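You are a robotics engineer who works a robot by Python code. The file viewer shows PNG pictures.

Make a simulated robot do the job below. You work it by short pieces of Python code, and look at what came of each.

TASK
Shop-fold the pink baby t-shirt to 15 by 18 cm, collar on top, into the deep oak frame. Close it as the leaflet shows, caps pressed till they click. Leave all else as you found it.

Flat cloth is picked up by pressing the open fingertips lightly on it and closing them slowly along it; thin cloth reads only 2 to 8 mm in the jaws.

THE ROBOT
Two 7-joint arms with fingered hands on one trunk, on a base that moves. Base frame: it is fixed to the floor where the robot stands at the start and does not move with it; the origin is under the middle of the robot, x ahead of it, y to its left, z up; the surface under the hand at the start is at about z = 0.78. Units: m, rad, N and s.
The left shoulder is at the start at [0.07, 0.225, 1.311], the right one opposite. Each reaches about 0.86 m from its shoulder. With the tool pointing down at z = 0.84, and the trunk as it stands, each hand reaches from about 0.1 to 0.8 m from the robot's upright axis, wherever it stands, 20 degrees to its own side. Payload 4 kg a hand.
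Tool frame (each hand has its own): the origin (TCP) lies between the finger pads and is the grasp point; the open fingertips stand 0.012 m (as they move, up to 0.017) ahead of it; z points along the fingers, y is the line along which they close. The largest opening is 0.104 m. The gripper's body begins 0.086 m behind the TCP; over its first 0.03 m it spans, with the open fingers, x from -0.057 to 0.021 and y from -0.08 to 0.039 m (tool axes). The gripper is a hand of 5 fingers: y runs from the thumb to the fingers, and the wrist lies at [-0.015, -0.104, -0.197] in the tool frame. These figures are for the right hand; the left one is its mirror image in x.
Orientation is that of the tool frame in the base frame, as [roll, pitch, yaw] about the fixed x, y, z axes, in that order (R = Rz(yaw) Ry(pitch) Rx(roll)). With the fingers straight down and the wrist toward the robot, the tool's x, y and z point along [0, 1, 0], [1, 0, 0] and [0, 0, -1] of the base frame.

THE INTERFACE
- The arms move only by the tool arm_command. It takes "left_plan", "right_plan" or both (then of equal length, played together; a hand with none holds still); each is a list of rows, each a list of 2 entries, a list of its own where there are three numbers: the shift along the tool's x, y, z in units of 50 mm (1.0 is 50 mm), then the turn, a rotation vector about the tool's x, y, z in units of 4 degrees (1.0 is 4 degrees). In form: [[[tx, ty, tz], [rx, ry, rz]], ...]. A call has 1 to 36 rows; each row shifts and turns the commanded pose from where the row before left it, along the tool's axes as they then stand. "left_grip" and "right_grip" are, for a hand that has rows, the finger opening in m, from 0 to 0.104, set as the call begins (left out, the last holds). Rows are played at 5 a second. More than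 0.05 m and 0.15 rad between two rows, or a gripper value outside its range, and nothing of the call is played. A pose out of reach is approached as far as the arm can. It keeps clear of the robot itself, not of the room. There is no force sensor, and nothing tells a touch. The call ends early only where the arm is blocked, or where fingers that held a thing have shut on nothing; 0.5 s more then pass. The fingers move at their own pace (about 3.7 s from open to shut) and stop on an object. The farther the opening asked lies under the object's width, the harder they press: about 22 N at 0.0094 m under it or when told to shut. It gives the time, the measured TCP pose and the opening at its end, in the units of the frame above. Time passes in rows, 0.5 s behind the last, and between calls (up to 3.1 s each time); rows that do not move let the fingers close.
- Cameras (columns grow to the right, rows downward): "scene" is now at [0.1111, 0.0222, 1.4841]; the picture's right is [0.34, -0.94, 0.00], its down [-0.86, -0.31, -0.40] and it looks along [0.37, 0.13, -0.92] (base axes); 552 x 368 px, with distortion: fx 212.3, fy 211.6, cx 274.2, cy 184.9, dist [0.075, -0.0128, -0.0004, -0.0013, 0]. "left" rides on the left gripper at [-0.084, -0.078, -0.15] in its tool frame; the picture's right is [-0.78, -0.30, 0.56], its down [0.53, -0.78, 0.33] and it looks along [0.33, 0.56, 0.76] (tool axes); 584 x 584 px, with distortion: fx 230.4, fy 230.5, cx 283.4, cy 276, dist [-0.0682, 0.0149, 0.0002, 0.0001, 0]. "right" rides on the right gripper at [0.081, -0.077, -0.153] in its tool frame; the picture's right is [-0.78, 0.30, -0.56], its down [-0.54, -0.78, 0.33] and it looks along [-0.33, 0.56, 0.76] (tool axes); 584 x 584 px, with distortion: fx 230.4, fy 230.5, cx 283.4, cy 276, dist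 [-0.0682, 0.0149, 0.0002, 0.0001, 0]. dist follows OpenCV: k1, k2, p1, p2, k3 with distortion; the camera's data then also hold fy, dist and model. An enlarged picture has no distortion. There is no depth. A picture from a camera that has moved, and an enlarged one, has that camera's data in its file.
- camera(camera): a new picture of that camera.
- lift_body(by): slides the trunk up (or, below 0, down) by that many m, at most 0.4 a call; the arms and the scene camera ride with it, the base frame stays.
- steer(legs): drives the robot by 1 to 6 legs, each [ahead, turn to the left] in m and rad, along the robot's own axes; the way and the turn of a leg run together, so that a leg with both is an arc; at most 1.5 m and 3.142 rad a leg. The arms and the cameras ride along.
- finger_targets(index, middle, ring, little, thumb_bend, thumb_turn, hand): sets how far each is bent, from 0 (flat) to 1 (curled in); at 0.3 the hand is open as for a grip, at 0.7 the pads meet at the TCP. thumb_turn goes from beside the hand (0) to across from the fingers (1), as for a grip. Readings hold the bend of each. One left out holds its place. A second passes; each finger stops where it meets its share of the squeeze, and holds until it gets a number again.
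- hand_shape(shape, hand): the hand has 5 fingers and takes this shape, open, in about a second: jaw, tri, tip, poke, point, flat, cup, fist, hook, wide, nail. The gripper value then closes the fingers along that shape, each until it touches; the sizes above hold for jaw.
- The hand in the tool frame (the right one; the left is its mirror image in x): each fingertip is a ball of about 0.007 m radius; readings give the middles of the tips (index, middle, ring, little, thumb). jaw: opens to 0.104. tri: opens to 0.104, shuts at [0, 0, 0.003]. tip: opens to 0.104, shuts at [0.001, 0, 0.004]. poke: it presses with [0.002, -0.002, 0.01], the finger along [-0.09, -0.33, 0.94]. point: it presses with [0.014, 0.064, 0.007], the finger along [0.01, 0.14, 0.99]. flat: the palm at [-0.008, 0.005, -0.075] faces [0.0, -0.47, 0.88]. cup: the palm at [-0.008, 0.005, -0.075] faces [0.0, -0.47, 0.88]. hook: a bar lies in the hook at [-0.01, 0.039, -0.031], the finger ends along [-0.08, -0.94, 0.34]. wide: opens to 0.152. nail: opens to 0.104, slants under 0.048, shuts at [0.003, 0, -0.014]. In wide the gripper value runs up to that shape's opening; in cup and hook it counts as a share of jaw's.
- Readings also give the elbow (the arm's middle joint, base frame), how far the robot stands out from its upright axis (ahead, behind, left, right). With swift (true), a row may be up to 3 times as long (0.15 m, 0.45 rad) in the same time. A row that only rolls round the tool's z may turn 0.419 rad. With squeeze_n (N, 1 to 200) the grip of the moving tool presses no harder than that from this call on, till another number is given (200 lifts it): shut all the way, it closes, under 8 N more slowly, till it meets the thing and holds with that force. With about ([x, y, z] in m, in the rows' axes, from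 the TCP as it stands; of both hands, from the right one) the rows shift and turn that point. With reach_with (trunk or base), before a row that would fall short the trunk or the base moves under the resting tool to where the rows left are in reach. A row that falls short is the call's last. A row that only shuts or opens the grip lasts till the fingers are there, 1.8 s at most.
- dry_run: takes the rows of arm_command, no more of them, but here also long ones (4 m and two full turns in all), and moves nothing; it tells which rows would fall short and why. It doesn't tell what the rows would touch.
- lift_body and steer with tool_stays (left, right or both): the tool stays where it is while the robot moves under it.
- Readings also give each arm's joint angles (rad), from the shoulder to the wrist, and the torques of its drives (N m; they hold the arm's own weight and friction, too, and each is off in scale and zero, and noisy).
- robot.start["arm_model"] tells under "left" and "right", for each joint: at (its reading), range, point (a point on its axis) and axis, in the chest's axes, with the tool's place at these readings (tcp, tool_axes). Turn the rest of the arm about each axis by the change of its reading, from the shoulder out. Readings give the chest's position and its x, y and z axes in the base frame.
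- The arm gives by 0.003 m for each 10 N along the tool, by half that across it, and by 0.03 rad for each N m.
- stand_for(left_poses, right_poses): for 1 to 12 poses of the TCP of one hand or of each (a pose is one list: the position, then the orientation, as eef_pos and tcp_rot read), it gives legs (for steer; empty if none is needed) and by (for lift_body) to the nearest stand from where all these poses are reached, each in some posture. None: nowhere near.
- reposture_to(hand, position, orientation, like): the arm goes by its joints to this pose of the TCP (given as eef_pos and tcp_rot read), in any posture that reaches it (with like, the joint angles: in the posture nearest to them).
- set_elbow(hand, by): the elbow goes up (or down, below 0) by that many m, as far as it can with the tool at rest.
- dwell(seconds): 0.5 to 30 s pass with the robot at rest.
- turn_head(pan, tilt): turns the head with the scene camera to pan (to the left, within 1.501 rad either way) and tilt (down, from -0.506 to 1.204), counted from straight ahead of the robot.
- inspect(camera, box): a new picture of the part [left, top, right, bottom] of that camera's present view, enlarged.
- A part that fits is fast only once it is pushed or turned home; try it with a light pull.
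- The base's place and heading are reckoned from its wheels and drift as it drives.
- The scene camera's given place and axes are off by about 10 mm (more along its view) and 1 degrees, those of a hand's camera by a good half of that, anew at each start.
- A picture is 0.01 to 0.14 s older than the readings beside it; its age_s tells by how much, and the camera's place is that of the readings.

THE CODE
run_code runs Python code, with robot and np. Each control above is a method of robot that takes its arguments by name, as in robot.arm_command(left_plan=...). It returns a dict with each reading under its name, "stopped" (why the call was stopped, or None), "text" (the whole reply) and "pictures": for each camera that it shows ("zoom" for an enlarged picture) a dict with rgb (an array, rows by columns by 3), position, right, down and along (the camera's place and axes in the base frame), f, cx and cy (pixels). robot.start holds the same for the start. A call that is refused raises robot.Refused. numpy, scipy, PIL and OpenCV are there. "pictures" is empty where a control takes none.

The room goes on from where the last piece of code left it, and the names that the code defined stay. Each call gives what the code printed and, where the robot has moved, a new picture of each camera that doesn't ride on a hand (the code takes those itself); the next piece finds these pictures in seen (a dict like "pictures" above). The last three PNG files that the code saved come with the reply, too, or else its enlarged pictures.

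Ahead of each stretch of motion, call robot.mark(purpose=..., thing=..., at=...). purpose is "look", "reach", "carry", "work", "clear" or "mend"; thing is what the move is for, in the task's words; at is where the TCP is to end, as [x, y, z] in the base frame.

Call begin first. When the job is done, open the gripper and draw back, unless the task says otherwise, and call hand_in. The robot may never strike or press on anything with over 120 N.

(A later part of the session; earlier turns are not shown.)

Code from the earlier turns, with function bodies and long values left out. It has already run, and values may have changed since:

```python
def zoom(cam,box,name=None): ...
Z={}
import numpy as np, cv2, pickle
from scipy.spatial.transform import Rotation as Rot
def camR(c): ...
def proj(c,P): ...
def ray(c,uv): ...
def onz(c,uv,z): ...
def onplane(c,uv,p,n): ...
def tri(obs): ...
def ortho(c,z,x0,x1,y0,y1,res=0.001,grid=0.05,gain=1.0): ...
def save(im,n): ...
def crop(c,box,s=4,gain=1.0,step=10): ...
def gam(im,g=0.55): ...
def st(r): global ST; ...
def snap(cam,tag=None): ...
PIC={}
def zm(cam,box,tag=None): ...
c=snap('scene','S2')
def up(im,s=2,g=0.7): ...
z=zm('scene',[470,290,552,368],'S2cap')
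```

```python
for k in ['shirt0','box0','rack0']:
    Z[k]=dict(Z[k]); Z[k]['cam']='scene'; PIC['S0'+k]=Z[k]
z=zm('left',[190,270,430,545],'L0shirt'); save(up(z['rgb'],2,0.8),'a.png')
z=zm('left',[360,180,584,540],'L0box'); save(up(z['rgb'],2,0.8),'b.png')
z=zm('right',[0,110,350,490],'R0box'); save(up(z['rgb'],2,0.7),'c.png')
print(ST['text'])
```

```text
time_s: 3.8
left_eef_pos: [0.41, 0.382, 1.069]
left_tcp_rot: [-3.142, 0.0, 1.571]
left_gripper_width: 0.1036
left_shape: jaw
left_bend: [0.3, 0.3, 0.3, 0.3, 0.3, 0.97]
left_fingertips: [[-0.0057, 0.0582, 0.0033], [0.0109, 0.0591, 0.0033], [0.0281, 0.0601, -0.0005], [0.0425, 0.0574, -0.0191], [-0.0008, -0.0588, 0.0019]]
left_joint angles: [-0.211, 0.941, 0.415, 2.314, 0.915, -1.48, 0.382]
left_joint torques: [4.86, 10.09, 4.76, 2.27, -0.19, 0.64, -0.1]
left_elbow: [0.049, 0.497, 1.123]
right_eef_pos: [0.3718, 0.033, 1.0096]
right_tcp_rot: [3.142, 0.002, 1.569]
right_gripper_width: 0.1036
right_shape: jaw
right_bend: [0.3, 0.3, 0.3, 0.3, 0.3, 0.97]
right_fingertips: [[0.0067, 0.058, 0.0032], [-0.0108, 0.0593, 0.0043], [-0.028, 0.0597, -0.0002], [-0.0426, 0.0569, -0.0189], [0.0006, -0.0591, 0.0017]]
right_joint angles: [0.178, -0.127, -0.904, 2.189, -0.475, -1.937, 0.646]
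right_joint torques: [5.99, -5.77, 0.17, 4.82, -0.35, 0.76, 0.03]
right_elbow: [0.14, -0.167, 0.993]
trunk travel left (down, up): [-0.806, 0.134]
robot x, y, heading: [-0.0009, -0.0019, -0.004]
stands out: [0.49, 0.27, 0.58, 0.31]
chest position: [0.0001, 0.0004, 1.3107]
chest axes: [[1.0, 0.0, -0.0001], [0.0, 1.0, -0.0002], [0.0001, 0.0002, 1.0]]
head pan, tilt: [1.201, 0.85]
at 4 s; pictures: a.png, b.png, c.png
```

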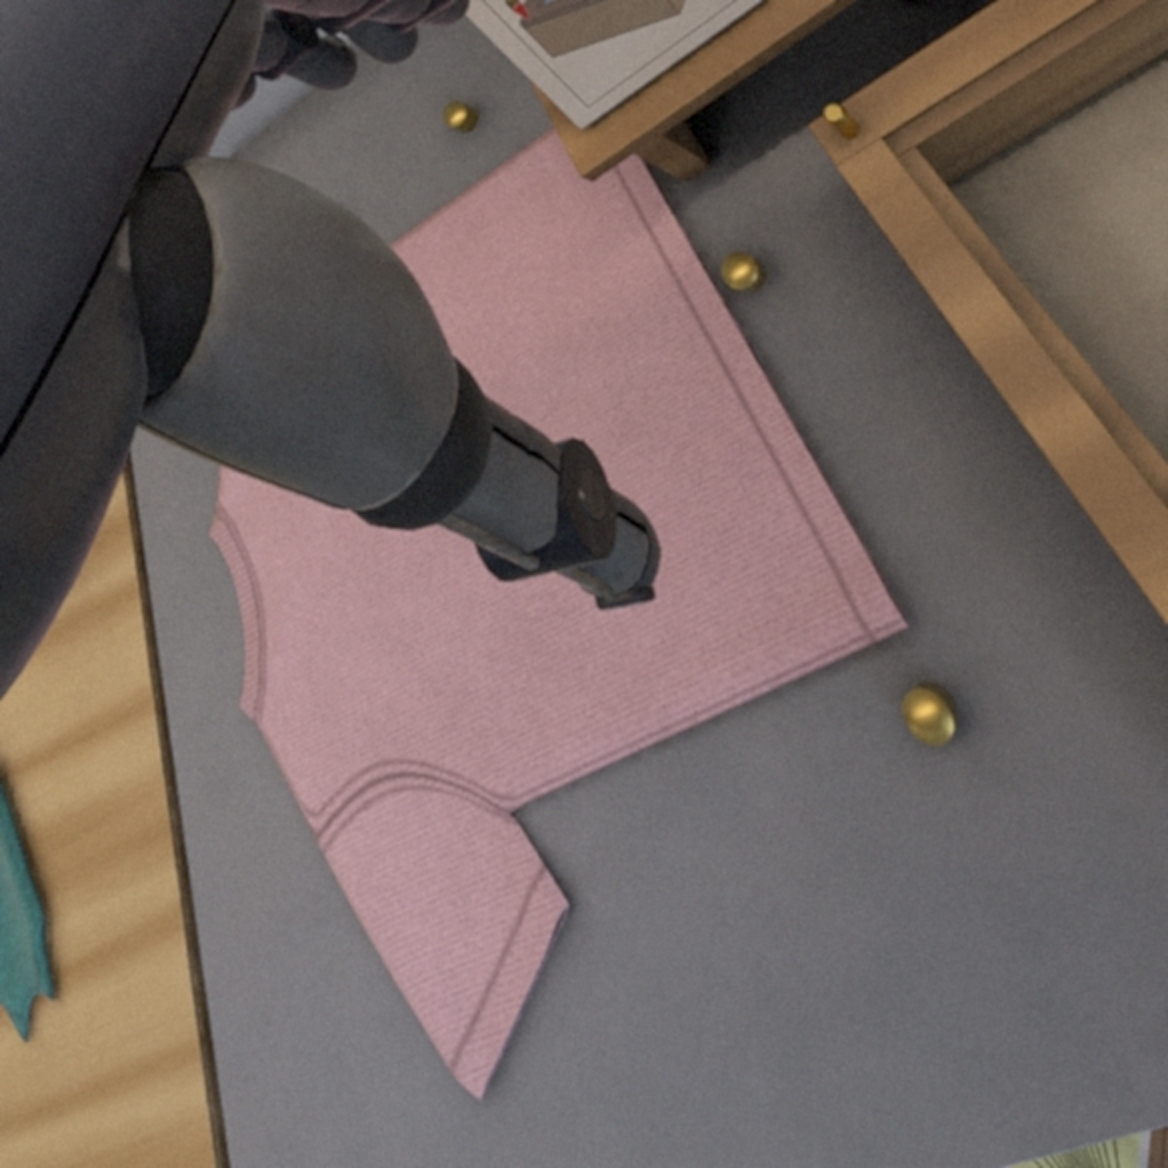

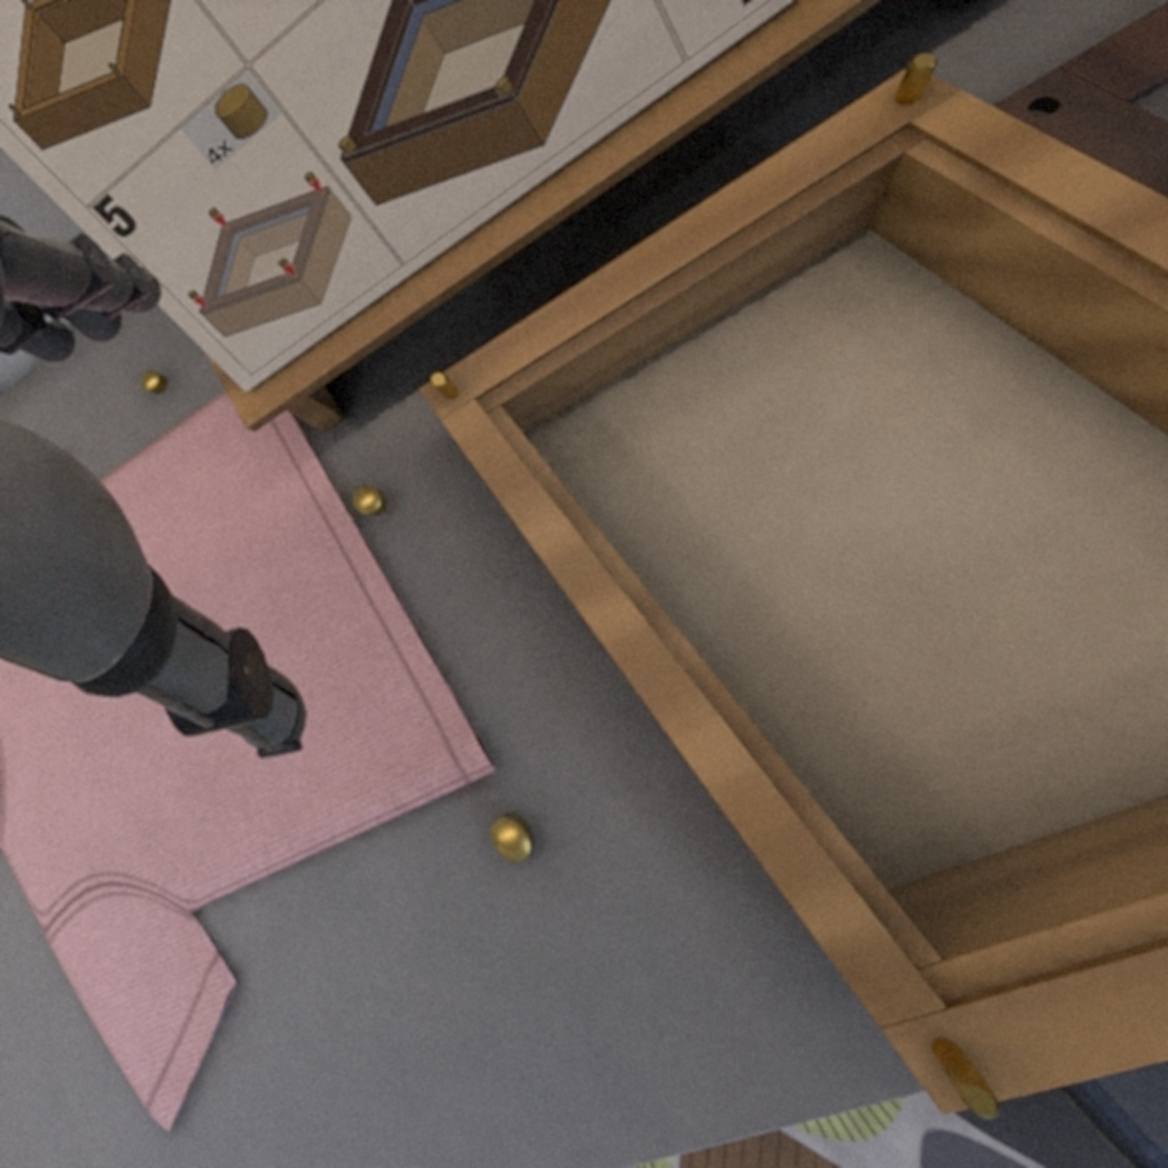

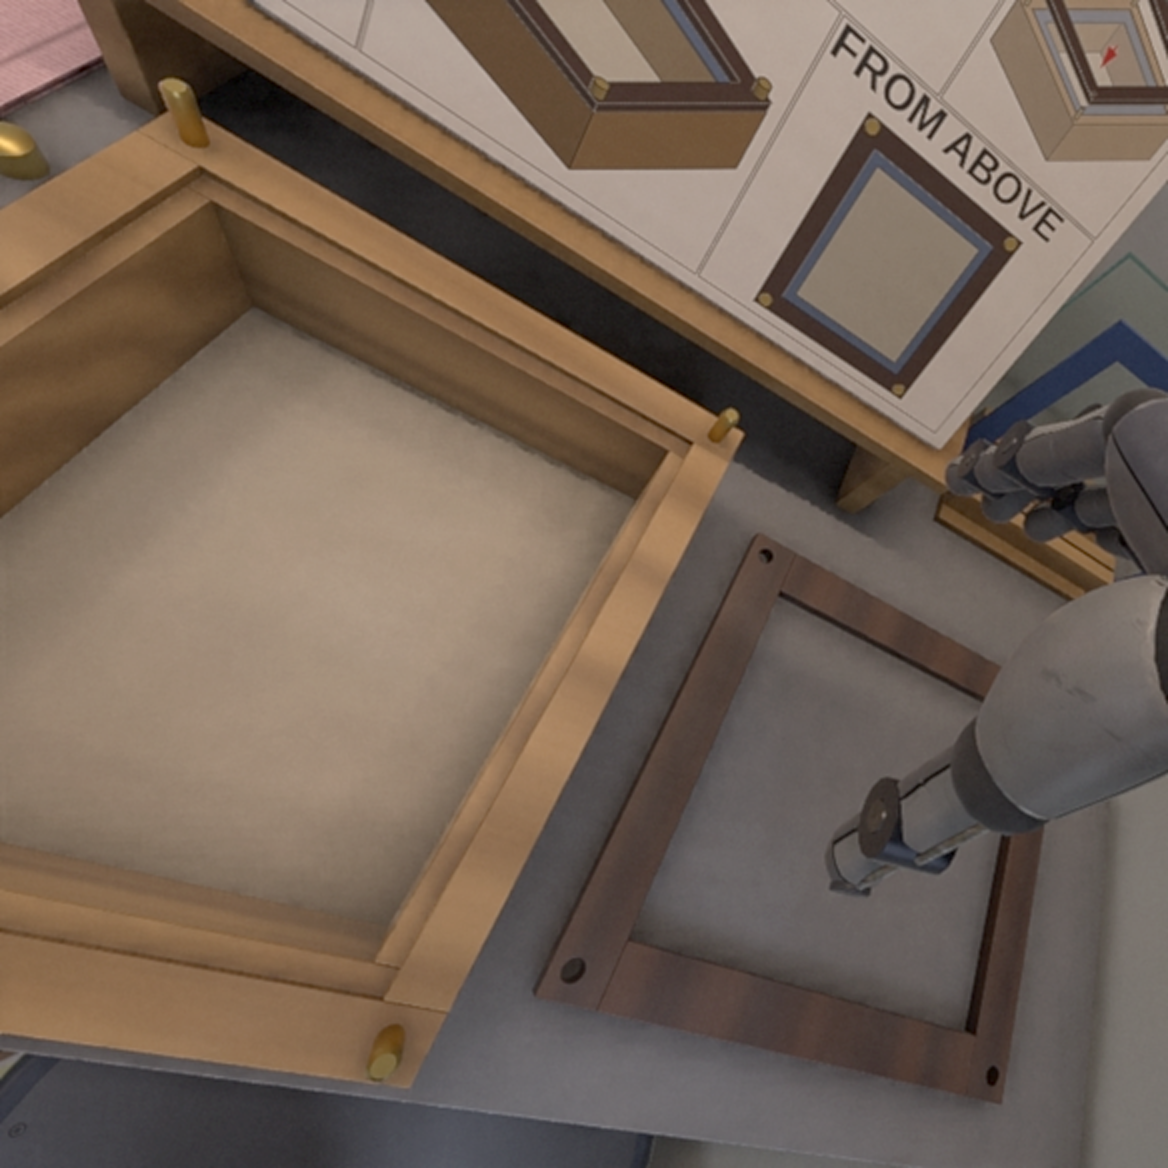

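```python
ba_src=r'''
from scipy.optimize import least_squares
from scipy.sparse import lil_matrix
MOUNT={'scene':np.zeros(6),'left':np.zeros(6),'right':np.zeros(6)}
BASE={0:np.zeros(3)}   # per stop: true world = Rz(th) told + (dx,dy)
def fixcam(c,mount=None,base=None,world=True):
    m=(mount or MOUNT)[c['cam']]; R=camR(c)
    p=np.array(c['position'],float)+R.T@m[:3]
    R2=(R.T@Rot.from_rotvec(m[3:]).as_matrix()).T
    if world:
        b=(base or BASE)[c.get('stop',0)]
        Rz=Rot.from_euler('z',b[2]).as_matrix()
        p=Rz@p+np.array([b[0],b[1],0]); R2=R2@Rz.T
    d=dict(c); d['position']=p; d['right'],d['down'],d['along']=R2
    return d
def W2B(P,stop):
    b=BASE[stop]; Rz=Rot.from_euler('z',b[2]).as_matrix()
    return (np.asarray(P,float)-np.array([b[0],b[1],0]))@Rz
def B2W(P,stop):
    b=BASE[stop]; Rz=Rot.from_euler('z',b[2]).as_matrix()
    return np.asarray(P,float)@Rz.T+np.array([b[0],b[1],0])
'''
exec(ba_src); open('helpers.py','a').write(ba_src)
OBS={}
def add(tag,s,**pts):
    for k,v in pts.items(): OBS[(tag,k)]=(np.array(v,float)+0.5)/s-0.5
add('L0shirt',2,hemN=(907,627), armpitN=(511,812), slvNlow=(569,906), slvNtip=(481,1099), collarN=(241,707), collarF=(210,535), capA=(931,718), capB=(741,271), capC=(458,116), pinFL=(834,113), boxFL=(808,124), rebFL=(885,138), inFL=(918,148), ledgeL=(582,178), leafBL=(582,129))
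add('L0box',2,hemN=(494,770), pinFL=(438,380), pinFR=(923,62), pinNL=(984,1105), boxFL=(420,389), boxFR=(932,76), boxNL=(944,1113), rebFL=(478,398), rebFR=(912,122), rebNL=(946,1008), inFR=(905,153), inFL=(502,406), inNL=(943,962), floorFR=(872,230), floorFL=(527,433), floorNL=(891,890), holeFL=(1044,105), leafBL=(246,391), ledgeL=(247,429), gridB1=(402,262), gridB2=(686,61))
add('R0box',2,pinFL=(172,86), pinFR=(731,415), pinNR=(382,1066), boxFR=(746,434), boxNR=(412,1087), rebFL=(201,168), rebFR=(695,443), rebNR=(384,999), inFL=(213,201), inFR=(672,451), inNR=(378,963), floorFL=(252,307), floorFR=(637,500), holeFL=(766,555), holeNL=(573,970), holeNR=(992,1076), gridB1=(359,48), gridB2=(699,273), leafBR=(938,449), matTL=(1120,320), glassTL=(1131,254))
add('S2shirt',2,hemN=(410,647), armpitN=(229,358), collarN=(255,143), collarF=(379,103), slvFtip=(684,115), armpitF=(630,211), capA=(353,645), capB=(671,558), capC=(806,317), pinFL=(837,588), ledgeL=(762,403), leafBL=(810,403), gridB1=(984,571))
add('S2box',2,hemN=(266,112), pinFL=(552,76), pinNR=(427,650), holeFL=(815,578), rebFL=(538,108), inFL=(534,126), floorFL=(507,172), rebNR=(437,624), gridB1=(652,61), gridB2=(841,274), boxNR=(415,693), boxFR=(819,438))
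add('S0box0',1,pinFL=(212,50), pinNL=(119,258), pinNR=(338,321), holeNL=(400,340), hemN=(109,184), floorFL=(237,115))
add('S0shirt0',1,hemN=(339,303),armpitN=(182,263),slvNlow=(178,293),slvNtip=(103,311),collarN=(112,180),collarF=(151,120),slvFtip=(273,41),slvFlow=(306,76),armpitF=(283,94),capA=(319,318),capB=(397,203),capC=(376,86),pinFL=(442,168),ledgeL=(376,124))
add('S1front',2,holeFR=(525,114), holeNR=(723,378), holeNL=(354,680))
add('S1rack',2,matTL=(194,411), matTR=(735,137), glassTL=(135,314), glassTR=(661,59), holeFR=(835,678), leafBR=(268,712), matBR=(785,436))
add('S0rack0',1,matTL=(147,100), matTR=(460,166), glassTL=(157,43), glassTR=(461,103), matBR=(317,305))
PT={}
def BA(extra=None,verbose=True,sig=1.0):
    global MOUNT,BASE
    names=sorted({k for (t,k) in OBS if sum(1 for (t2,k2) in OBS if k2==k)>=2})
    stops=sorted({PIC[t].get('stop',0) for (t,k) in OBS}-{0})
    for s in stops: BASE.setdefault(s,np.zeros(3))
    P0=np.array([PT[k] if k in PT else tri([(fixcam(PIC[t]),uv) for (t,k2),uv in OBS.items() if k2==k])[0] for k in names])
    cams=['scene','left','right']
    x0=np.concatenate([MOUNT[c] for c in cams]+[BASE[s] for s in stops]+[P0.ravel()])
    tags=sorted({t for t,k in OBS}); idx={k:i for i,k in enumerate(names)}
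    grp={t:([idx[k] for (t2,k) in OBS if t2==t and k in idx],np.array([uv for (t2,k),uv in OBS.items() if t2==t and k in idx])) for t in tags}
    def unpack(x):
        m={c:x[6*i:6*i+6] for i,c in enumerate(cams)}
        b=dict(BASE); b.update({s:x[18+3*i:21+3*i] for i,s in enumerate(stops)})
        return m,b,x[18+3*len(stops):].reshape(-1,3)
    def res(x):
        m,b,P=unpack(x); r=[]
        for t in tags:
            ii,uv=grp[t]
            if len(ii): r.append(((proj(fixcam(PIC[t],m,b),P[ii])-uv)/sig).ravel())
        r.append(m['scene']/np.array([.006,.006,.012,.01,.01,.01]))
        for c in cams[1:]: r.append(m[c]/np.array([.0035,.0035,.006,.006,.006,.006]))
        for s in stops: r.append(b[s]/np.array([.05,.05,.05]))
        if extra: r.append(np.array(extra({k:P[i] for k,i in idx.items()})))
        return np.concatenate(r)
    s=least_squares(res,x0,loss='soft_l1',f_scale=2.0,x_scale=0.01)
    m,b,P=unpack(s.x); MOUNT=m; BASE=b
    for k,i in idx.items(): PT[k]=P[i]
    if verbose:
        for c in cams: print(c,m[c])
        for s_ in stops: print('stop',s_,b[s_])
        for t in tags:
            ii,uv=grp[t]
            if len(ii):
                e=np.linalg.norm(proj(fixcam(PIC[t]),P[ii])-uv,axis=1); print(t,'rms %.2f'%np.sqrt((e**2).mean()),[(names[i],round(x,1)) for i,x in zip(ii,e) if x>1.8])
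    return s
def ex0(P):
    r=[]
    for g in (['hemN','armpitN','slvNlow','slvNtip','collarN','collarF','slvFtip','armpitF'],['pinFL','pinFR','pinNL','pinNR'],['holeFL','holeFR','holeNL','holeNR'],['capA','capB','capC'],['boxFL','boxFR','boxNR','rebFL','rebFR','rebNR'],['matTL','matTR'],['glassTL','glassTR']):
        z=np.array([P[k][2] for k in g]); r+=list((z-z.mean())/0.001)
    return r
s=BA(ex0)
for k in sorted(PT): print(k,PT[k])
```

```text
scene [ 0.0026  0.0037  0.0178 -0.0124 -0.01   -0.007 ]
left [-0.0071 -0.0065 -0.0015  0.0043  0.0016  0.0021]
right [-0.0009 -0.     -0.0038 -0.0027 -0.0032 -0.0028]
L0box rms 0.49 []
L0shirt rms 0.61 []
R0box rms 1.38 [('boxFR', np.float64(5.6))]
S0box0 rms 0.80 []
S0rack0 rms 0.45 []
S0shirt0 rms 1.39 [('collarN', np.float64(3.9))]
S1front rms 0.41 []
S1rack rms 0.39 []
S2box rms 1.50 [('rebNR', np.float64(4.0)), ('boxFR', np.float64(2.3))]
S2shirt rms 0.63 []
armpitF [0.5556 0.6306 0.7907]
armpitN [0.2871 0.6099 0.7906]
boxFL [0.4681 0.336  0.8677]
boxFR [0.4784 0.0962 0.8677]
boxNR [0.22   0.0764 0.8674]
capA [0.2778 0.4152 0.7993]
capB [0.4475 0.4035 0.799 ]
capC [0.6028 0.5148 0.799 ]
collarF [0.4544 0.7735 0.7907]
collarN [0.3636 0.7668 0.7904]
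floorFL [0.4416 0.3063 0.7932]
floorFR [0.455  0.1215 0.7924]
glassTL [ 0.6505 -0.0219  0.9946]
glassTR [ 0.6687 -0.2467  0.9945]
gridB1 [0.5213 0.308  0.8939]
gridB2 [0.532  0.1574 0.8938]
hemN [0.3047 0.4093 0.7911]
holeFL [0.4673 0.0418 0.7945]
holeFR [ 0.4788 -0.2043  0.7944]
holeNL [0.2496 0.0312 0.7943]
holeNR [ 0.2614 -0.2142  0.7943]
inFL [0.4426 0.3071 0.8613]
inFR [0.458  0.1202 0.8595]
leafBL [0.5113 0.4181 0.8821]
leafBR [0.5375 0.0001 0.8884]
ledgeL [0.4927 0.428  0.8791]
matBR [ 0.5984 -0.2473  0.8046]
matTL [ 0.5956 -0.0266  0.9921]
matTR [ 0.6118 -0.2516  0.9922]
pinFL [0.4583 0.3243 0.8915]
pinFR [0.4752 0.1074 0.8908]
pinNL [0.2116 0.3048 0.8912]
pinNR [0.2281 0.089  0.89  ]
rebFL [0.4493 0.3147 0.8675]
rebFR [0.4649 0.1138 0.8675]
rebNR [0.2384 0.0972 0.8686]
slvFtip [0.6329 0.6934 0.7907]
slvNlow [0.2524 0.5929 0.7905]
slvNtip [0.2027 0.6604 0.7905]
at 4 s; pictures: none, as the robot has not moved
```

```python
z=zm('right',[0,400,300,584]); save(up(z['rgb'],1.5,0.45),'a.png')
z=zm('left',[250,480,584,584]); save(up(z['rgb'],1.5,0.5),'b.png')
S0f,S1f,S2f,L0f,R0f=[fixcam(PIC[k]) for k in ['S0','S1','S2','L0','R0']]
print('leaf TL',tri([(S2f,(428,123.5)),(L0f,(165,155))]))
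print('leaf TR',tri([(S0f,(368,20)),(S1f,(126,144.5)),(R0f,(438,80))]))
c=fixcam(PIC['S1rack'])
for n,uv in dict(capD=(308,490),corner=(672,240),backedge=(290,440),rightedge=(1100,720),rackNL=(456,697),rackNR=(756,512)).items():
    print(n,onz(c,np.array(uv)/2,0.799 if n=='capD' else 0.786))
c=fixcam(PIC['S1front'])
for n,uv in dict(tableNR=(878,354),edge=(470,742),wall=(570,0)).items(): print(n,onz(c,np.array(uv)/2,0.786))
save(ortho(S0f,0.786,0.1,0.9,-0.45,0.95,res=0.00125,gain=1.3),'c.png')
```

```text
leaf TL (array([0.6548, 0.4248, 1.1485]), [0.0003, 0.0003])
leaf TR (array([0.6861, 0.0099, 1.1482]), [0.0008, 0.0009, 0.0011])
capD [ 0.6998 -0.0455  0.799 ]
corner [ 0.7589 -0.2657  0.786 ]
backedge [ 0.7442 -0.0481  0.786 ]
rightedge [ 0.4004 -0.2923  0.786 ]
rackNL [ 0.5673 -0.0621  0.786 ]
rackNR [ 0.5792 -0.2192  0.786 ]
tableNR [ 0.2213 -0.3042  0.786 ]
edge [ 0.1952 -0.0057  0.786 ]
wall [ 0.5479 -0.2843  0.786 ]
at 4 s; pictures: a.png, b.png, c.png
```

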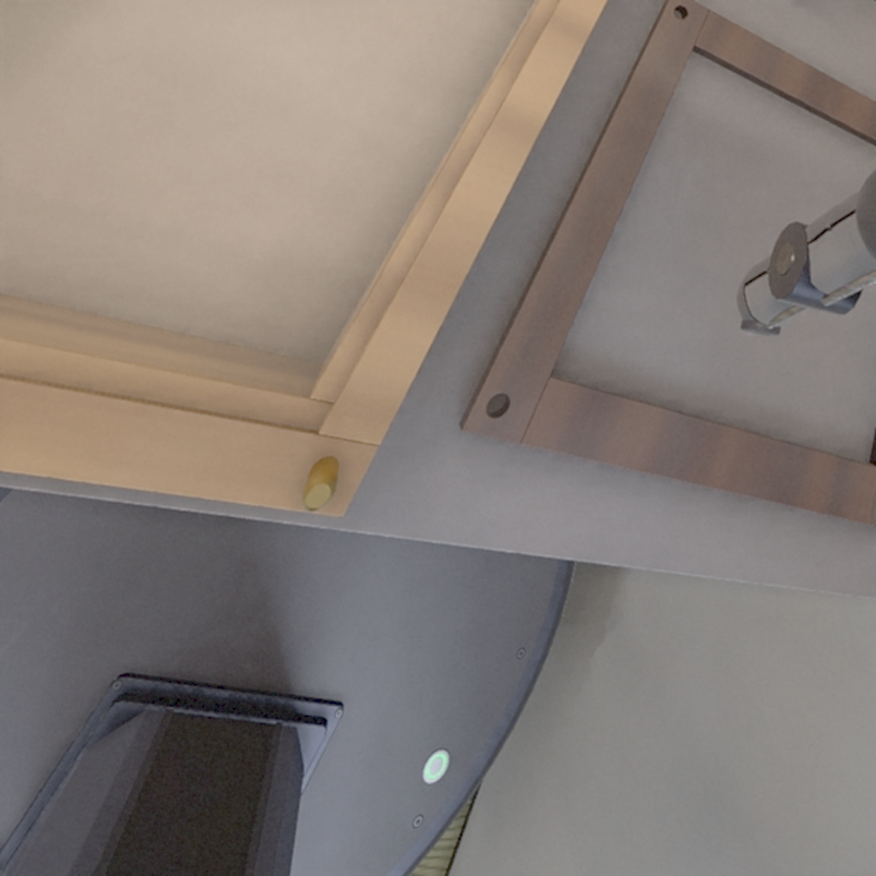

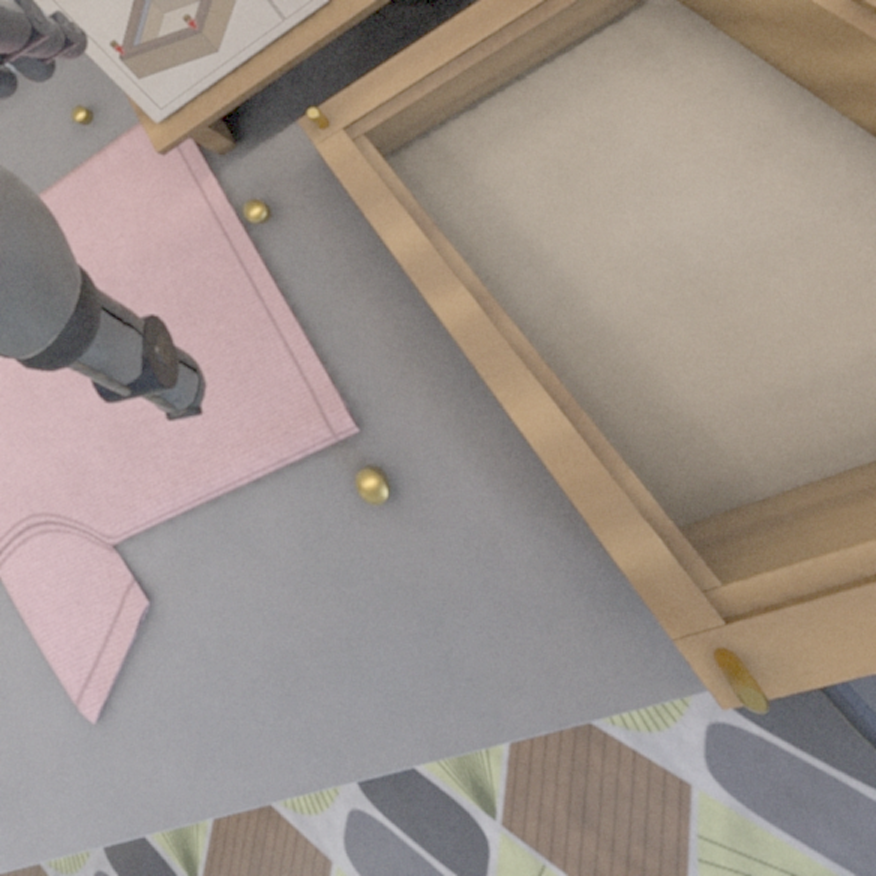

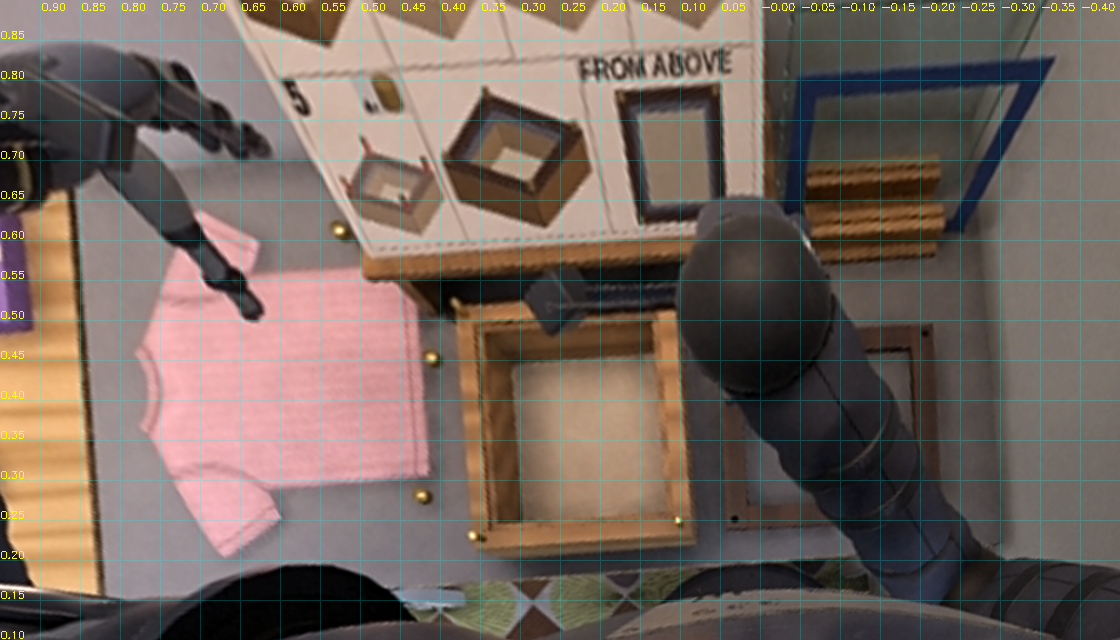

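```python
c=fixcam(PIC['S2floor'])
pts=np.array([onz(c,np.array(p)/2,0.03) for p in [(470,560),(540,503),(600,472),(660,461),(725,473)]])
A=np.c_[2*pts[:,:2],np.ones(5)]; s_=np.linalg.lstsq(A,(pts[:,:2]**2).sum(1),rcond=None)[0]; print('stand',s_[:2],np.sqrt(s_[2]+s_[0]**2+s_[1]**2))
for z_ in (0.1,0.3,0.5,0.7): print(onz(c,(0,243),z_))
print('leg',onz(fixcam(PIC['S0box0']),(75,318),0.0))
kin_src=r'''
AM=robot.start['arm_model']
def T_(p,R):
    T=np.eye(4); T[:3,:3]=R; T[:3,3]=p; return T
def fk(h,q,full=False):
    m=AM[h]; R=np.eye(3); t=np.zeros(3); pts=[]; axs=[]
    for i in range(7):
        a=np.array(m['axis'][i]); a=a/np.linalg.norm(a); p=np.array(m['point'][i])
        pts.append(R@p+t); axs.append(R@a)
        Ri=Rot.from_rotvec(a*(q[i]-m['at'][i])).as_matrix()
        t=R@(p-Ri@p)+t; R=R@Ri
    P=R@np.array(m['tcp'])+t; RR=R@np.array(m['tool_axes']).T
    return (P,RR,np.array(pts),np.array(axs)) if full else (P,RR)
def ik(h,P,R,q0,elbow=None,it=120):
    rg=np.array(AM[h]['range']); q=np.array(q0,float)
    for _ in range(it):
        p,r,pts,axs=fk(h,q,True)
        e=np.r_[P-p,0.3*Rot.from_matrix(R@r.T).as_rotvec()]
        J=np.vstack([np.cross(axs,p-pts).T,0.3*axs.T])
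        free=np.ones(7)
        for k in range(3):
            Jf=J*free
            dq=Jf.T@np.linalg.solve(Jf@Jf.T+1e-4*np.eye(6),e)
            lim=((q<=rg[:,0]+0.021)&(dq<0))|((q>=rg[:,1]-0.021)&(dq>0))
            if not lim.any(): break
            free[lim]=0
        n=np.abs(dq).max()
        if n>0.25: dq*=0.25/n
        q=np.clip(q+dq,rg[:,0]+0.02,rg[:,1]-0.02)
        if np.linalg.norm(e)<2e-4: break
    return q,np.linalg.norm(e)
def ikall(h,P,R,n=40,seed=0):
    rs=np.random.RandomState(seed); rg=np.array(AM[h]['range']); out=[]
    for i in range(n):
        q,e=ik(h,P,R,rs.uniform(rg[:,0]*0.7,rg[:,1]*0.7),it=60)
        if e<1e-3: out.append(q)
    return out
def margin(h,q):
    rg=np.array(AM[h]['range']); return np.minimum(q-rg[:,0],rg[:,1]-q)
def Rz(d): return Rot.from_euler('z',d,degrees=True).as_matrix()
def Ry(d): return Rot.from_euler('y',d,degrees=True).as_matrix()
def Rx(d): return Rot.from_euler('x',d,degrees=True).as_matrix()
DOWN=np.array([[0,1,0],[1,0,0],[0,0,-1.]])
def pose(h,r=None):
    r=r or ST
    return np.array(r[h+'_eef_pos'],float),Rot.from_euler('xyz',r[h+'_tcp_rot']).as_matrix()
def slerp(Ra,Rb,t): return Ra@Rot.from_rotvec(t*Rot.from_matrix(Ra.T@Rb).as_rotvec()).as_matrix()
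def ang(Ra,Rb): return np.linalg.norm(Rot.from_matrix(Ra.T@Rb).as_rotvec())
def rows_of(start,poses):
    p,R=start; rows=[]
    for P,Q in poses:
        rows.append([list(map(float,R.T@(np.asarray(P)-p)/0.05)),list(map(float,Rot.from_matrix(R.T@Q).as_rotvec()/np.radians(4)))])
        p,R=np.asarray(P,float),Q
    return rows
def path(way,n=None,v=0.035,w=0.12,ease=True,smooth=0.0):
    "poses through the way points (first is the start), corners rounded by smooth (m)"
    Ps=[np.asarray(p,float) for p,_ in way]; Rs=[r for _,r in way]
    seg=[max(np.linalg.norm(Ps[i+1]-Ps[i])/v,ang(Rs[i],Rs[i+1])/w,1e-6) for i in range(len(Ps)-1)]
    cum=np.r_[0,np.cumsum(seg)]; L=cum[-1]
    def lin(s):
        s=min(max(s,0),L); i=min(np.searchsorted(cum,s,side='right')-1,len(seg)-1); t=(s-cum[i])/seg[i]
        return Ps[i]+t*(Ps[i+1]-Ps[i]),slerp(Rs[i],Rs[i+1],t)
    def at(s):
        k=min(smooth/v,s,L-s)
        if k<1e-6: return lin(s)
        l=[lin(s+k*u) for u in np.linspace(-1,1,9)]
        return np.mean([a for a,_ in l],0),Rot.from_matrix([b for _,b in l]).mean().as_matrix()
    if n is None: n=int(np.ceil(L))+(2 if ease and L>2 else 0)
    n=max(n,1)
    wts=np.ones(n)
    if ease and n>=5: wts[0]=0.4; wts[1]=0.8; wts[-2]=0.6; wts[-1]=0.25
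    ss=np.cumsum(wts)/wts.sum()*L
    return [at(s) for s in ss]
CMD={}
def sync(h=None):
    for k in ([h] if h else ['left','right']): CMD[k]=pose(k)
def play(left=None,right=None,lg=None,rg=None,dry=False,quiet=False,**kw):
    pl={k:list(v) for k,v in (('left',left),('right',right)) if v is not None}
    n=max(len(v) for v in pl.values())
    for k in pl: pl[k]+= [pl[k][-1]]*(n-len(pl[k]))
    if dry:
        r=robot.dry_run(**{k+'_plan':rows_of(CMD[k],v[:36]) for k,v in pl.items()}); print(r['text']); return r
    for i in range(0,n,36):
        a={k+'_plan':rows_of(CMD[k],v[i:i+36]) for k,v in pl.items()}
        if lg is not None: a['left_grip']=lg
        if rg is not None: a['right_grip']=rg
        r=st(robot.arm_command(**a,**kw))
        for k,v in pl.items(): CMD[k]=(np.asarray(v[i:i+36][-1][0],float),v[i:i+36][-1][1])
        if r['stopped']:
            print('STOPPED',r['stopped']); print(r['text'][:600])
            for k in pl: sync(k)
            break
    if not quiet:
        for k in pl:
            p,R=pose(k); print(k,'at',p,'err',(p-CMD[k][0])*1000,'rot',np.degrees(Rot.from_matrix(R@CMD[k][1].T).as_rotvec()).round(2),'grip',r[k+'_gripper_width'])
    return r
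def hold(h,n=1): return [CMD[h]]*n
'''
exec(kin_src); open('kin.py','w').write(kin_src)
sync()
print(fk('left',ST['left_joint angles']))
```

```text
stand [-0.8245  0.711 ] 0.1502083559119599
[-1.2786  0.9975  0.1   ]
[-1.0823  0.8672  0.3   ]
[-0.8861  0.7368  0.5   ]
[-0.6899  0.6065  0.7   ]
leg [0.1948 0.772  0.    ]
(array([ 0.4097,  0.3809, -0.2416]), array([[ 0.0007,  1.    , -0.0005],
       [ 1.    , -0.0007,  0.0004],
       [ 0.0004, -0.0005, -1.    ]]))
at 4 s; pictures: none, as the robot has not moved
```

```python
def chest(r=None):
    r=r or ST
    return np.array(r['chest position']),np.array(r['chest axes']).T
def sim(h,poses,q=None,ch=None,show=True,every=1):
    q=np.array(ST[h+'_joint angles']) if q is None else np.array(q); cp,cR=ch or chest()
    out=[]
    for i,(P,R) in enumerate(poses):
        q,e=ik(h,cR.T@(P-cp),cR.T@R,q); pts=fk(h,q,True)[2]@cR.T+cp; out.append(q)
        if show and (i%every==0 or i==len(poses)-1): print(i,'e%.3f'%e,q.round(2),'elb',pts[3].round(3),'wr',pts[5].round(3))
    return out
pl=path([CMD['left'],([0.34,0.25,1.02],Rz(0)@DOWN)])
sim('left',pl,every=3)
r=play(left=pl,dry=True); print(r.keys())
```

```text
0 e0.000 [-0.22  0.93  0.4   2.35  0.89 -1.48  0.41] elb [0.046 0.494 1.12 ] wr [0.3   0.387 1.262]
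3 e0.016 [-0.21  0.83  0.18  2.49  0.69 -1.54  0.54] elb [0.044 0.471 1.091] wr [0.278 0.323 1.233]
6 e0.044 [-0.12  0.72 -0.05  2.49  0.52 -1.6   0.58] elb [0.059 0.443 1.062] wr [0.281 0.28  1.206]
left hand would fall short: row 4, 5, 6, 7 (row 4: joint 4 at its end (1 is at the shoulder); short by 0.02 m and 0.0 rad; the last pose is in reach with the trunk moved by 0.1 m; with reach_with the robot looks for a place from which the rows are in reach)
left fingertips at the last pose, as now bent (base frame): [[0.398, 0.244, 1.017], [0.399, 0.261, 1.016], [0.4, 0.278, 1.02], [0.397, 0.293, 1.039], [0.281, 0.25, 1.018]]
dict_keys(['stopped', 'text', 'left hand would fall short', 'left fingertips at the last pose, as now bent (base frame)', 'pictures'])
at 4 s; pictures: scene
```

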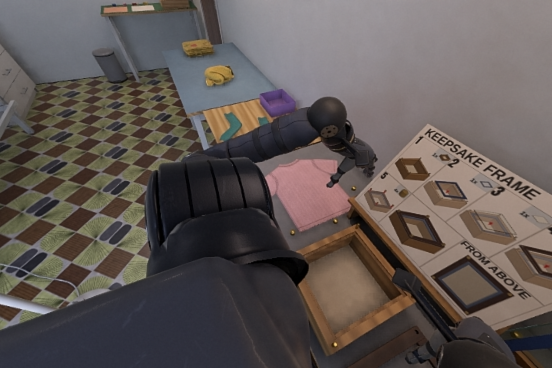

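```python
pl=path([CMD['left'],([0.41,0.29,0.99],Rz(-15)@DOWN)])
sim('left',pl,every=3)
robot.mark(purpose='reach',thing='pink baby t-shirt',at=[0.41,0.29,0.99])
r=play(left=pl)
print(r['left_elbow'],r['stands out'],r['left_joint angles'])
snap('left','L1')
save(up(PIC['L1']['rgb'],2,0.8),'a.png')
```

```text
0 e0.000 [-0.21  0.93  0.38  2.32  0.9  -1.46  0.37] elb [0.048 0.495 1.121] wr [0.306 0.391 1.258]
3 e0.000 [-0.19  0.88  0.12  2.33  0.78 -1.33  0.31] elb [0.05  0.48  1.101] wr [0.311 0.345 1.204]
5 e0.000 [-0.17  0.85  0.04  2.32  0.74 -1.3   0.29] elb [0.053 0.474 1.093] wr [0.313 0.332 1.187]
left at [0.4099 0.29   0.9896] err [-0.1  0.  -0.4] rot [ 0.3   0.01 -0.11] grip 0.1036
[0.054, 0.473, 1.093] [0.49, 0.27, 0.55, 0.31] [-0.166, 0.85, 0.031, 2.323, 0.73, -1.3, 0.286]
at 5 s; pictures: scene, a.png
```

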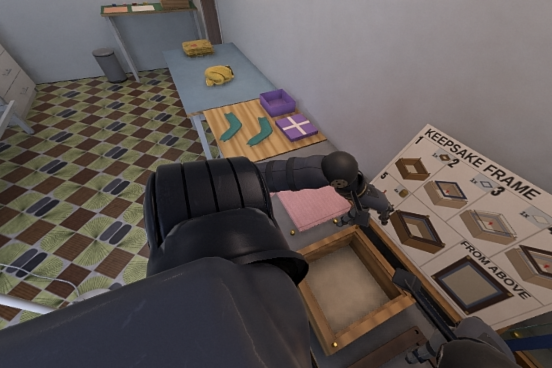

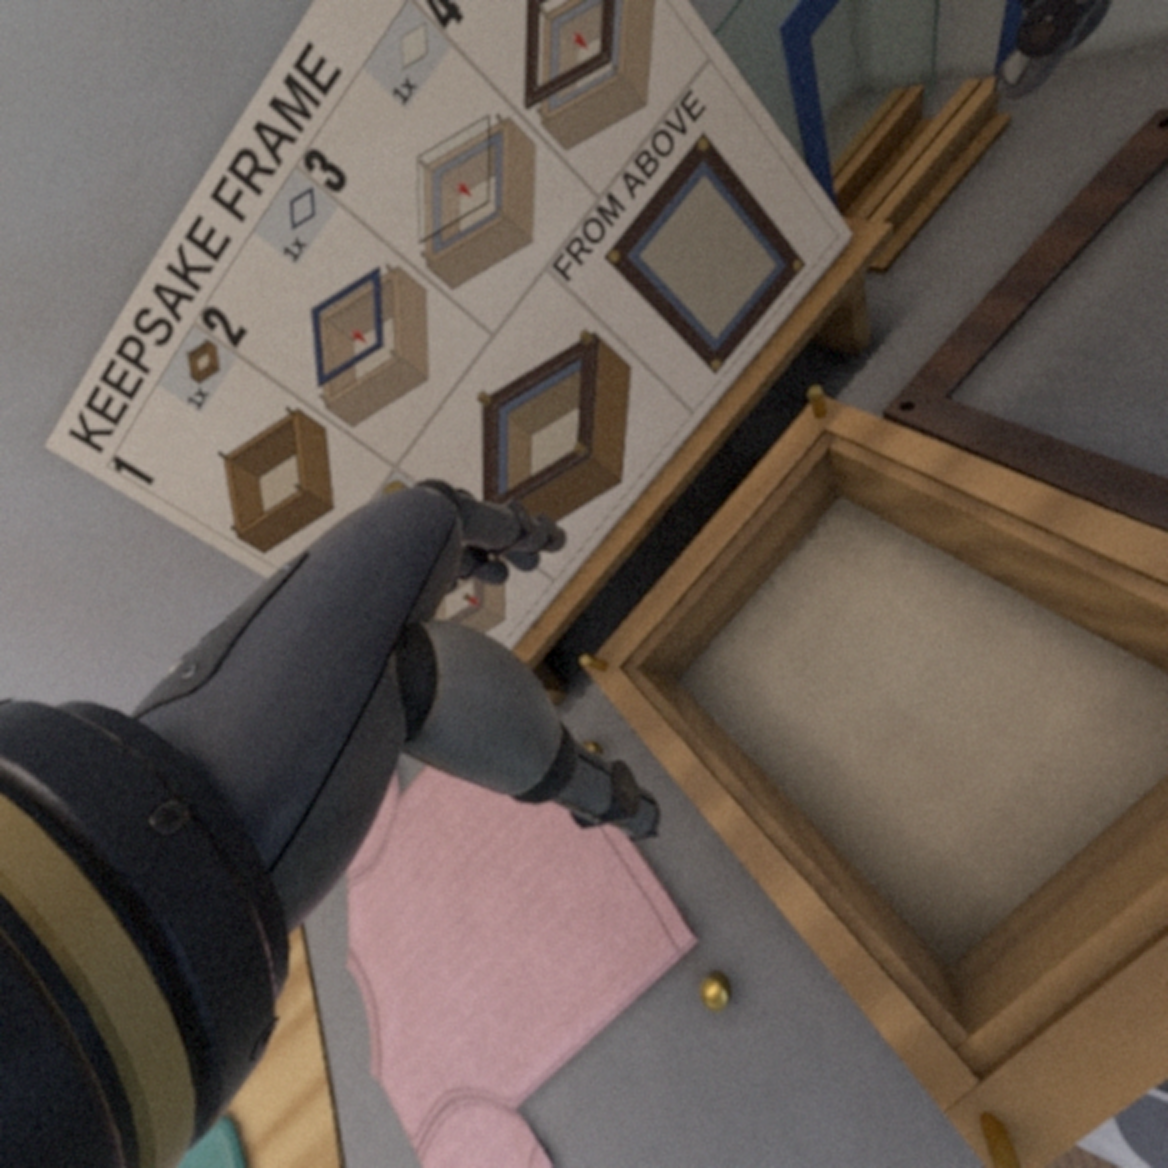

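```python
z=zm('left',[280,180,450,350],'L1far'); save(up(z['rgb'],2,0.7),'a.png')
z=zm('left',[320,400,504,584],'L1near'); save(up(z['rgb'],2,0.7),'b.png')
robot.mark(purpose='reach',thing='pink baby t-shirt',at=[0.3,0.85,0.99])
r=st(robot.set_elbow(hand='left',by=-0.08)); print(r['left_elbow'],r['stands out'],r['left_joint angles'],r['stopped'])
```

```text
[0.058, 0.37, 1.014] [0.49, 0.27, 0.44, 0.31] [-0.106, 0.442, 0.209, 2.323, 0.621, -1.574, -0.054] None
at 7 s; pictures: scene, a.png, b.png
```

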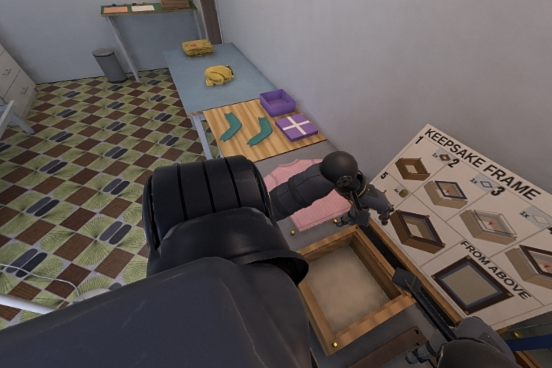

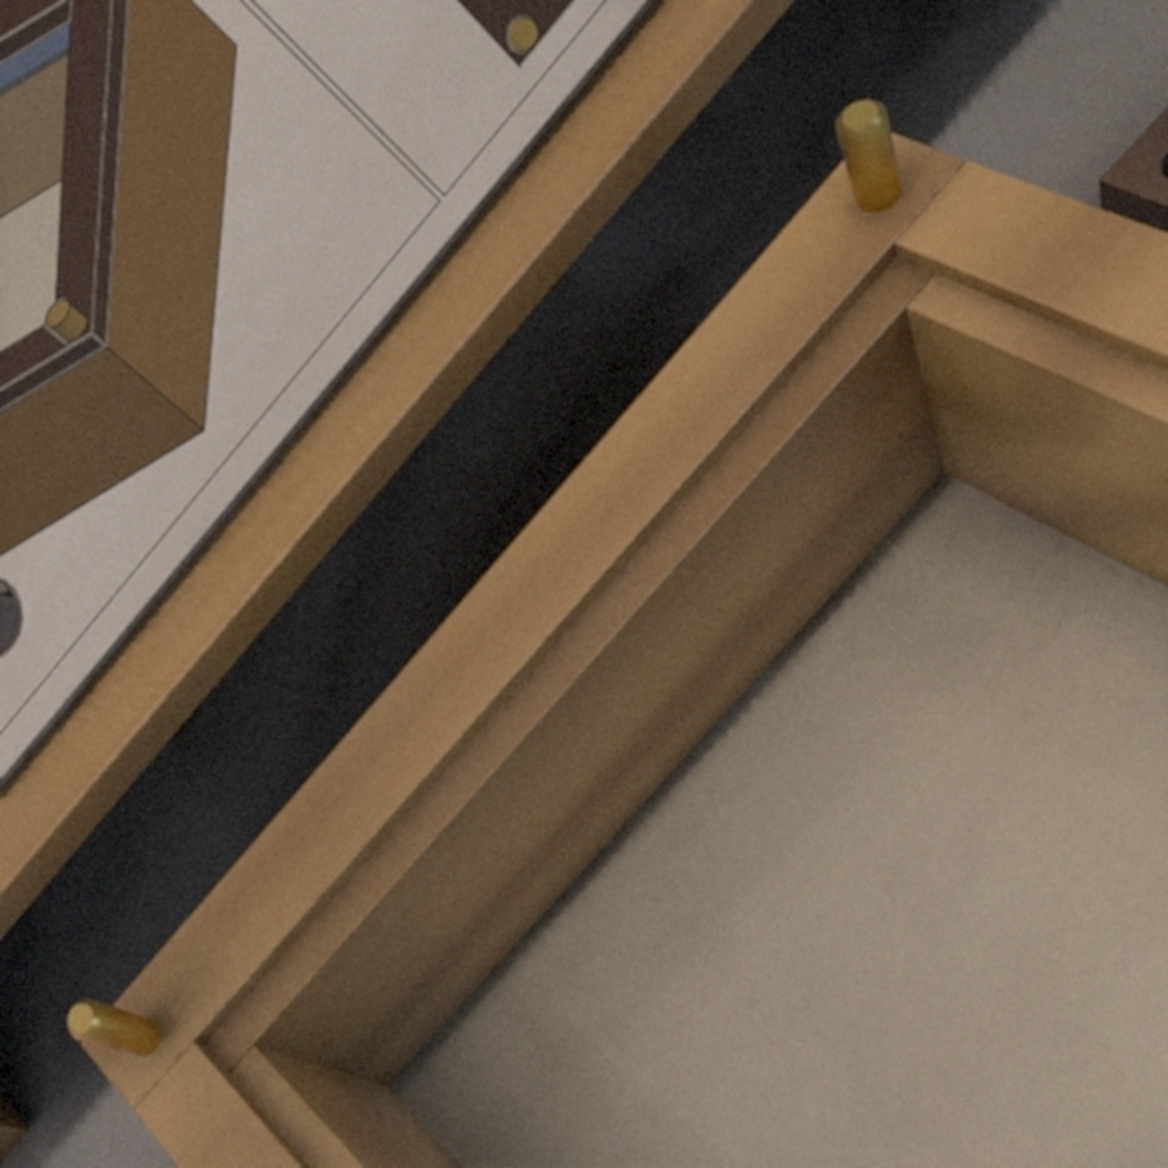

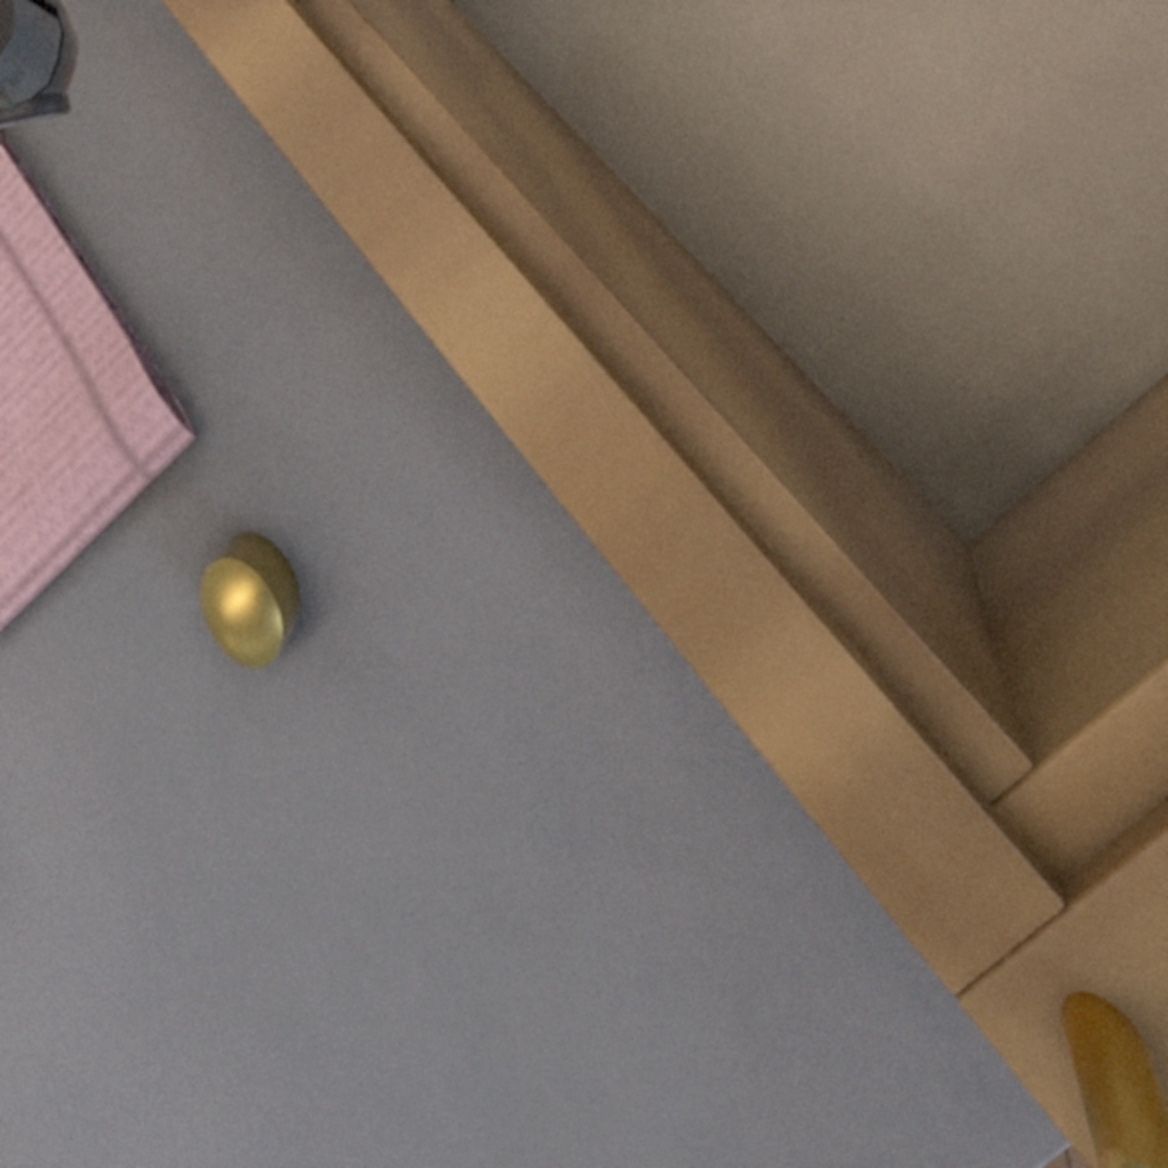

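```python
add('L1far',2,pinFR=(862,116),pinFL=(82,1020),rebFR=(897,246),inFR=(908,308),floorFR=(945,477),rebFL=(195,1041),inFL=(256,1047),floorFL=(391,1087),gridB2=(442,197))
add('L1near',2,hemN=(195,436),capA=(242,612),floorNL=(972,545),inNL=(1032,765),rebNL=(1064,906))
add('L1',2,holeFL=(908,406),holeFR=(1163,123),leafBR=(852,235),collarN=(371,1073),collarF=(348,964),armpitN=(521,1106))
robot.mark(purpose='reach',thing='pink baby t-shirt',at=[0.31,0.88,0.99])
r=st(robot.steer(legs=[[0,np.radians(97.5)+0.004],[0.561,0],[0,-np.radians(93.1)]]))
print(r['text'])
r=st(robot.turn_head(pan=0.0,tilt=1.15)); sync()
```

```text
time_s: 19.0
left_eef_pos: [0.3116, 0.8748, 0.9903]
left_tcp_rot: [3.142, -0.002, 1.419]
left_gripper_width: 0.1036
left_shape: jaw
left_bend: [0.3, 0.3, 0.3, 0.3, 0.3, 0.97]
left_fingertips: [[-0.0057, 0.0582, 0.0033], [0.0109, 0.0591, 0.0033], [0.0281, 0.0601, -0.0005], [0.0425, 0.0574, -0.0191], [-0.0008, -0.0588, 0.0019]]
left_joint angles: [-0.106, 0.445, 0.209, 2.323, 0.621, -1.573, -0.052]
left_joint torques: [4.95, 5.37, 2.46, 4.67, 0.15, 0.72, -0.11]
left_elbow: [-0.047, 0.916, 1.014]
right_eef_pos: [0.3022, 0.6145, 1.0093]
right_tcp_rot: [-3.142, 0.002, 1.681]
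right_gripper_width: 0.1036
right_shape: jaw
right_bend: [0.3, 0.3, 0.3, 0.3, 0.3, 0.97]
right_fingertips: [[0.0067, 0.058, 0.0032], [-0.0108, 0.0593, 0.0043], [-0.028, 0.0597, -0.0002], [-0.0426, 0.0569, -0.0189], [0.0006, -0.0591, 0.0017]]
right_joint angles: [0.253, -0.07, -0.953, 2.189, -0.391, -1.979, 0.744]
right_joint torques: [7.04, -5.78, 0.55, 4.33, -0.46, 0.76, 0.07]
right_elbow: [0.119, 0.375, 0.996]
trunk travel left (down, up): [-0.806, 0.134]
robot x, y, heading: [-0.0625, 0.544, 0.111]
stands out: [0.49, 0.27, 0.44, 0.31]
chest position: [-0.0635, 0.5416, 1.3108]
chest axes: [[0.9939, 0.1105, -0.0001], [-0.1105, 0.9939, -0.0001], [0.0001, 0.0001, 1.0]]
head pan, tilt: [1.201, 0.85]
at 21 s; pictures: scene
```

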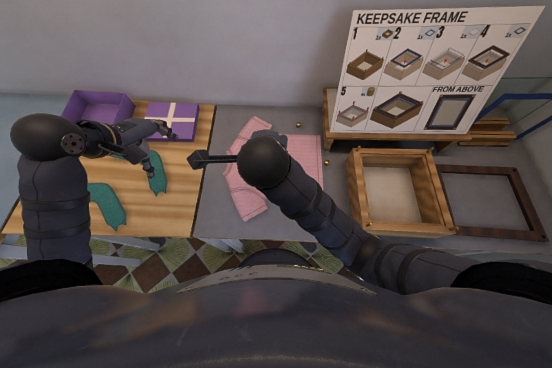

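```python
STOP=1; BASE[1]=np.zeros(3)
def snap(cam,tag=None):
    c=dict(robot.camera(camera=cam)['pictures'][cam]); c['cam']=cam; c['stop']=STOP
    c['st']={k:v for k,v in ST.items() if k not in('pictures','text')}
    if tag: PIC[tag]=c
    return c
def zm(cam,box,tag=None):
    c=dict(robot.inspect(camera=cam,box=box)['pictures']['zoom']); c['cam']=cam; c['stop']=STOP
    c['st']={k:v for k,v in ST.items() if k not in('pictures','text')}
    if tag: PIC[tag]=c
    return c
snap('scene','S3'); snap('left','L2'); snap('right','R2')
z=zm('scene',[290,105,490,245],'S3box'); save(up(z['rgb'],2,0.75),'a.png')
save(up(PIC['L2']['rgb'],2,0.8),'b.png'); save(up(PIC['R2']['rgb'],2,0.8),'c.png')
```

```text
at 21 s; pictures: a.png, b.png, c.png
```

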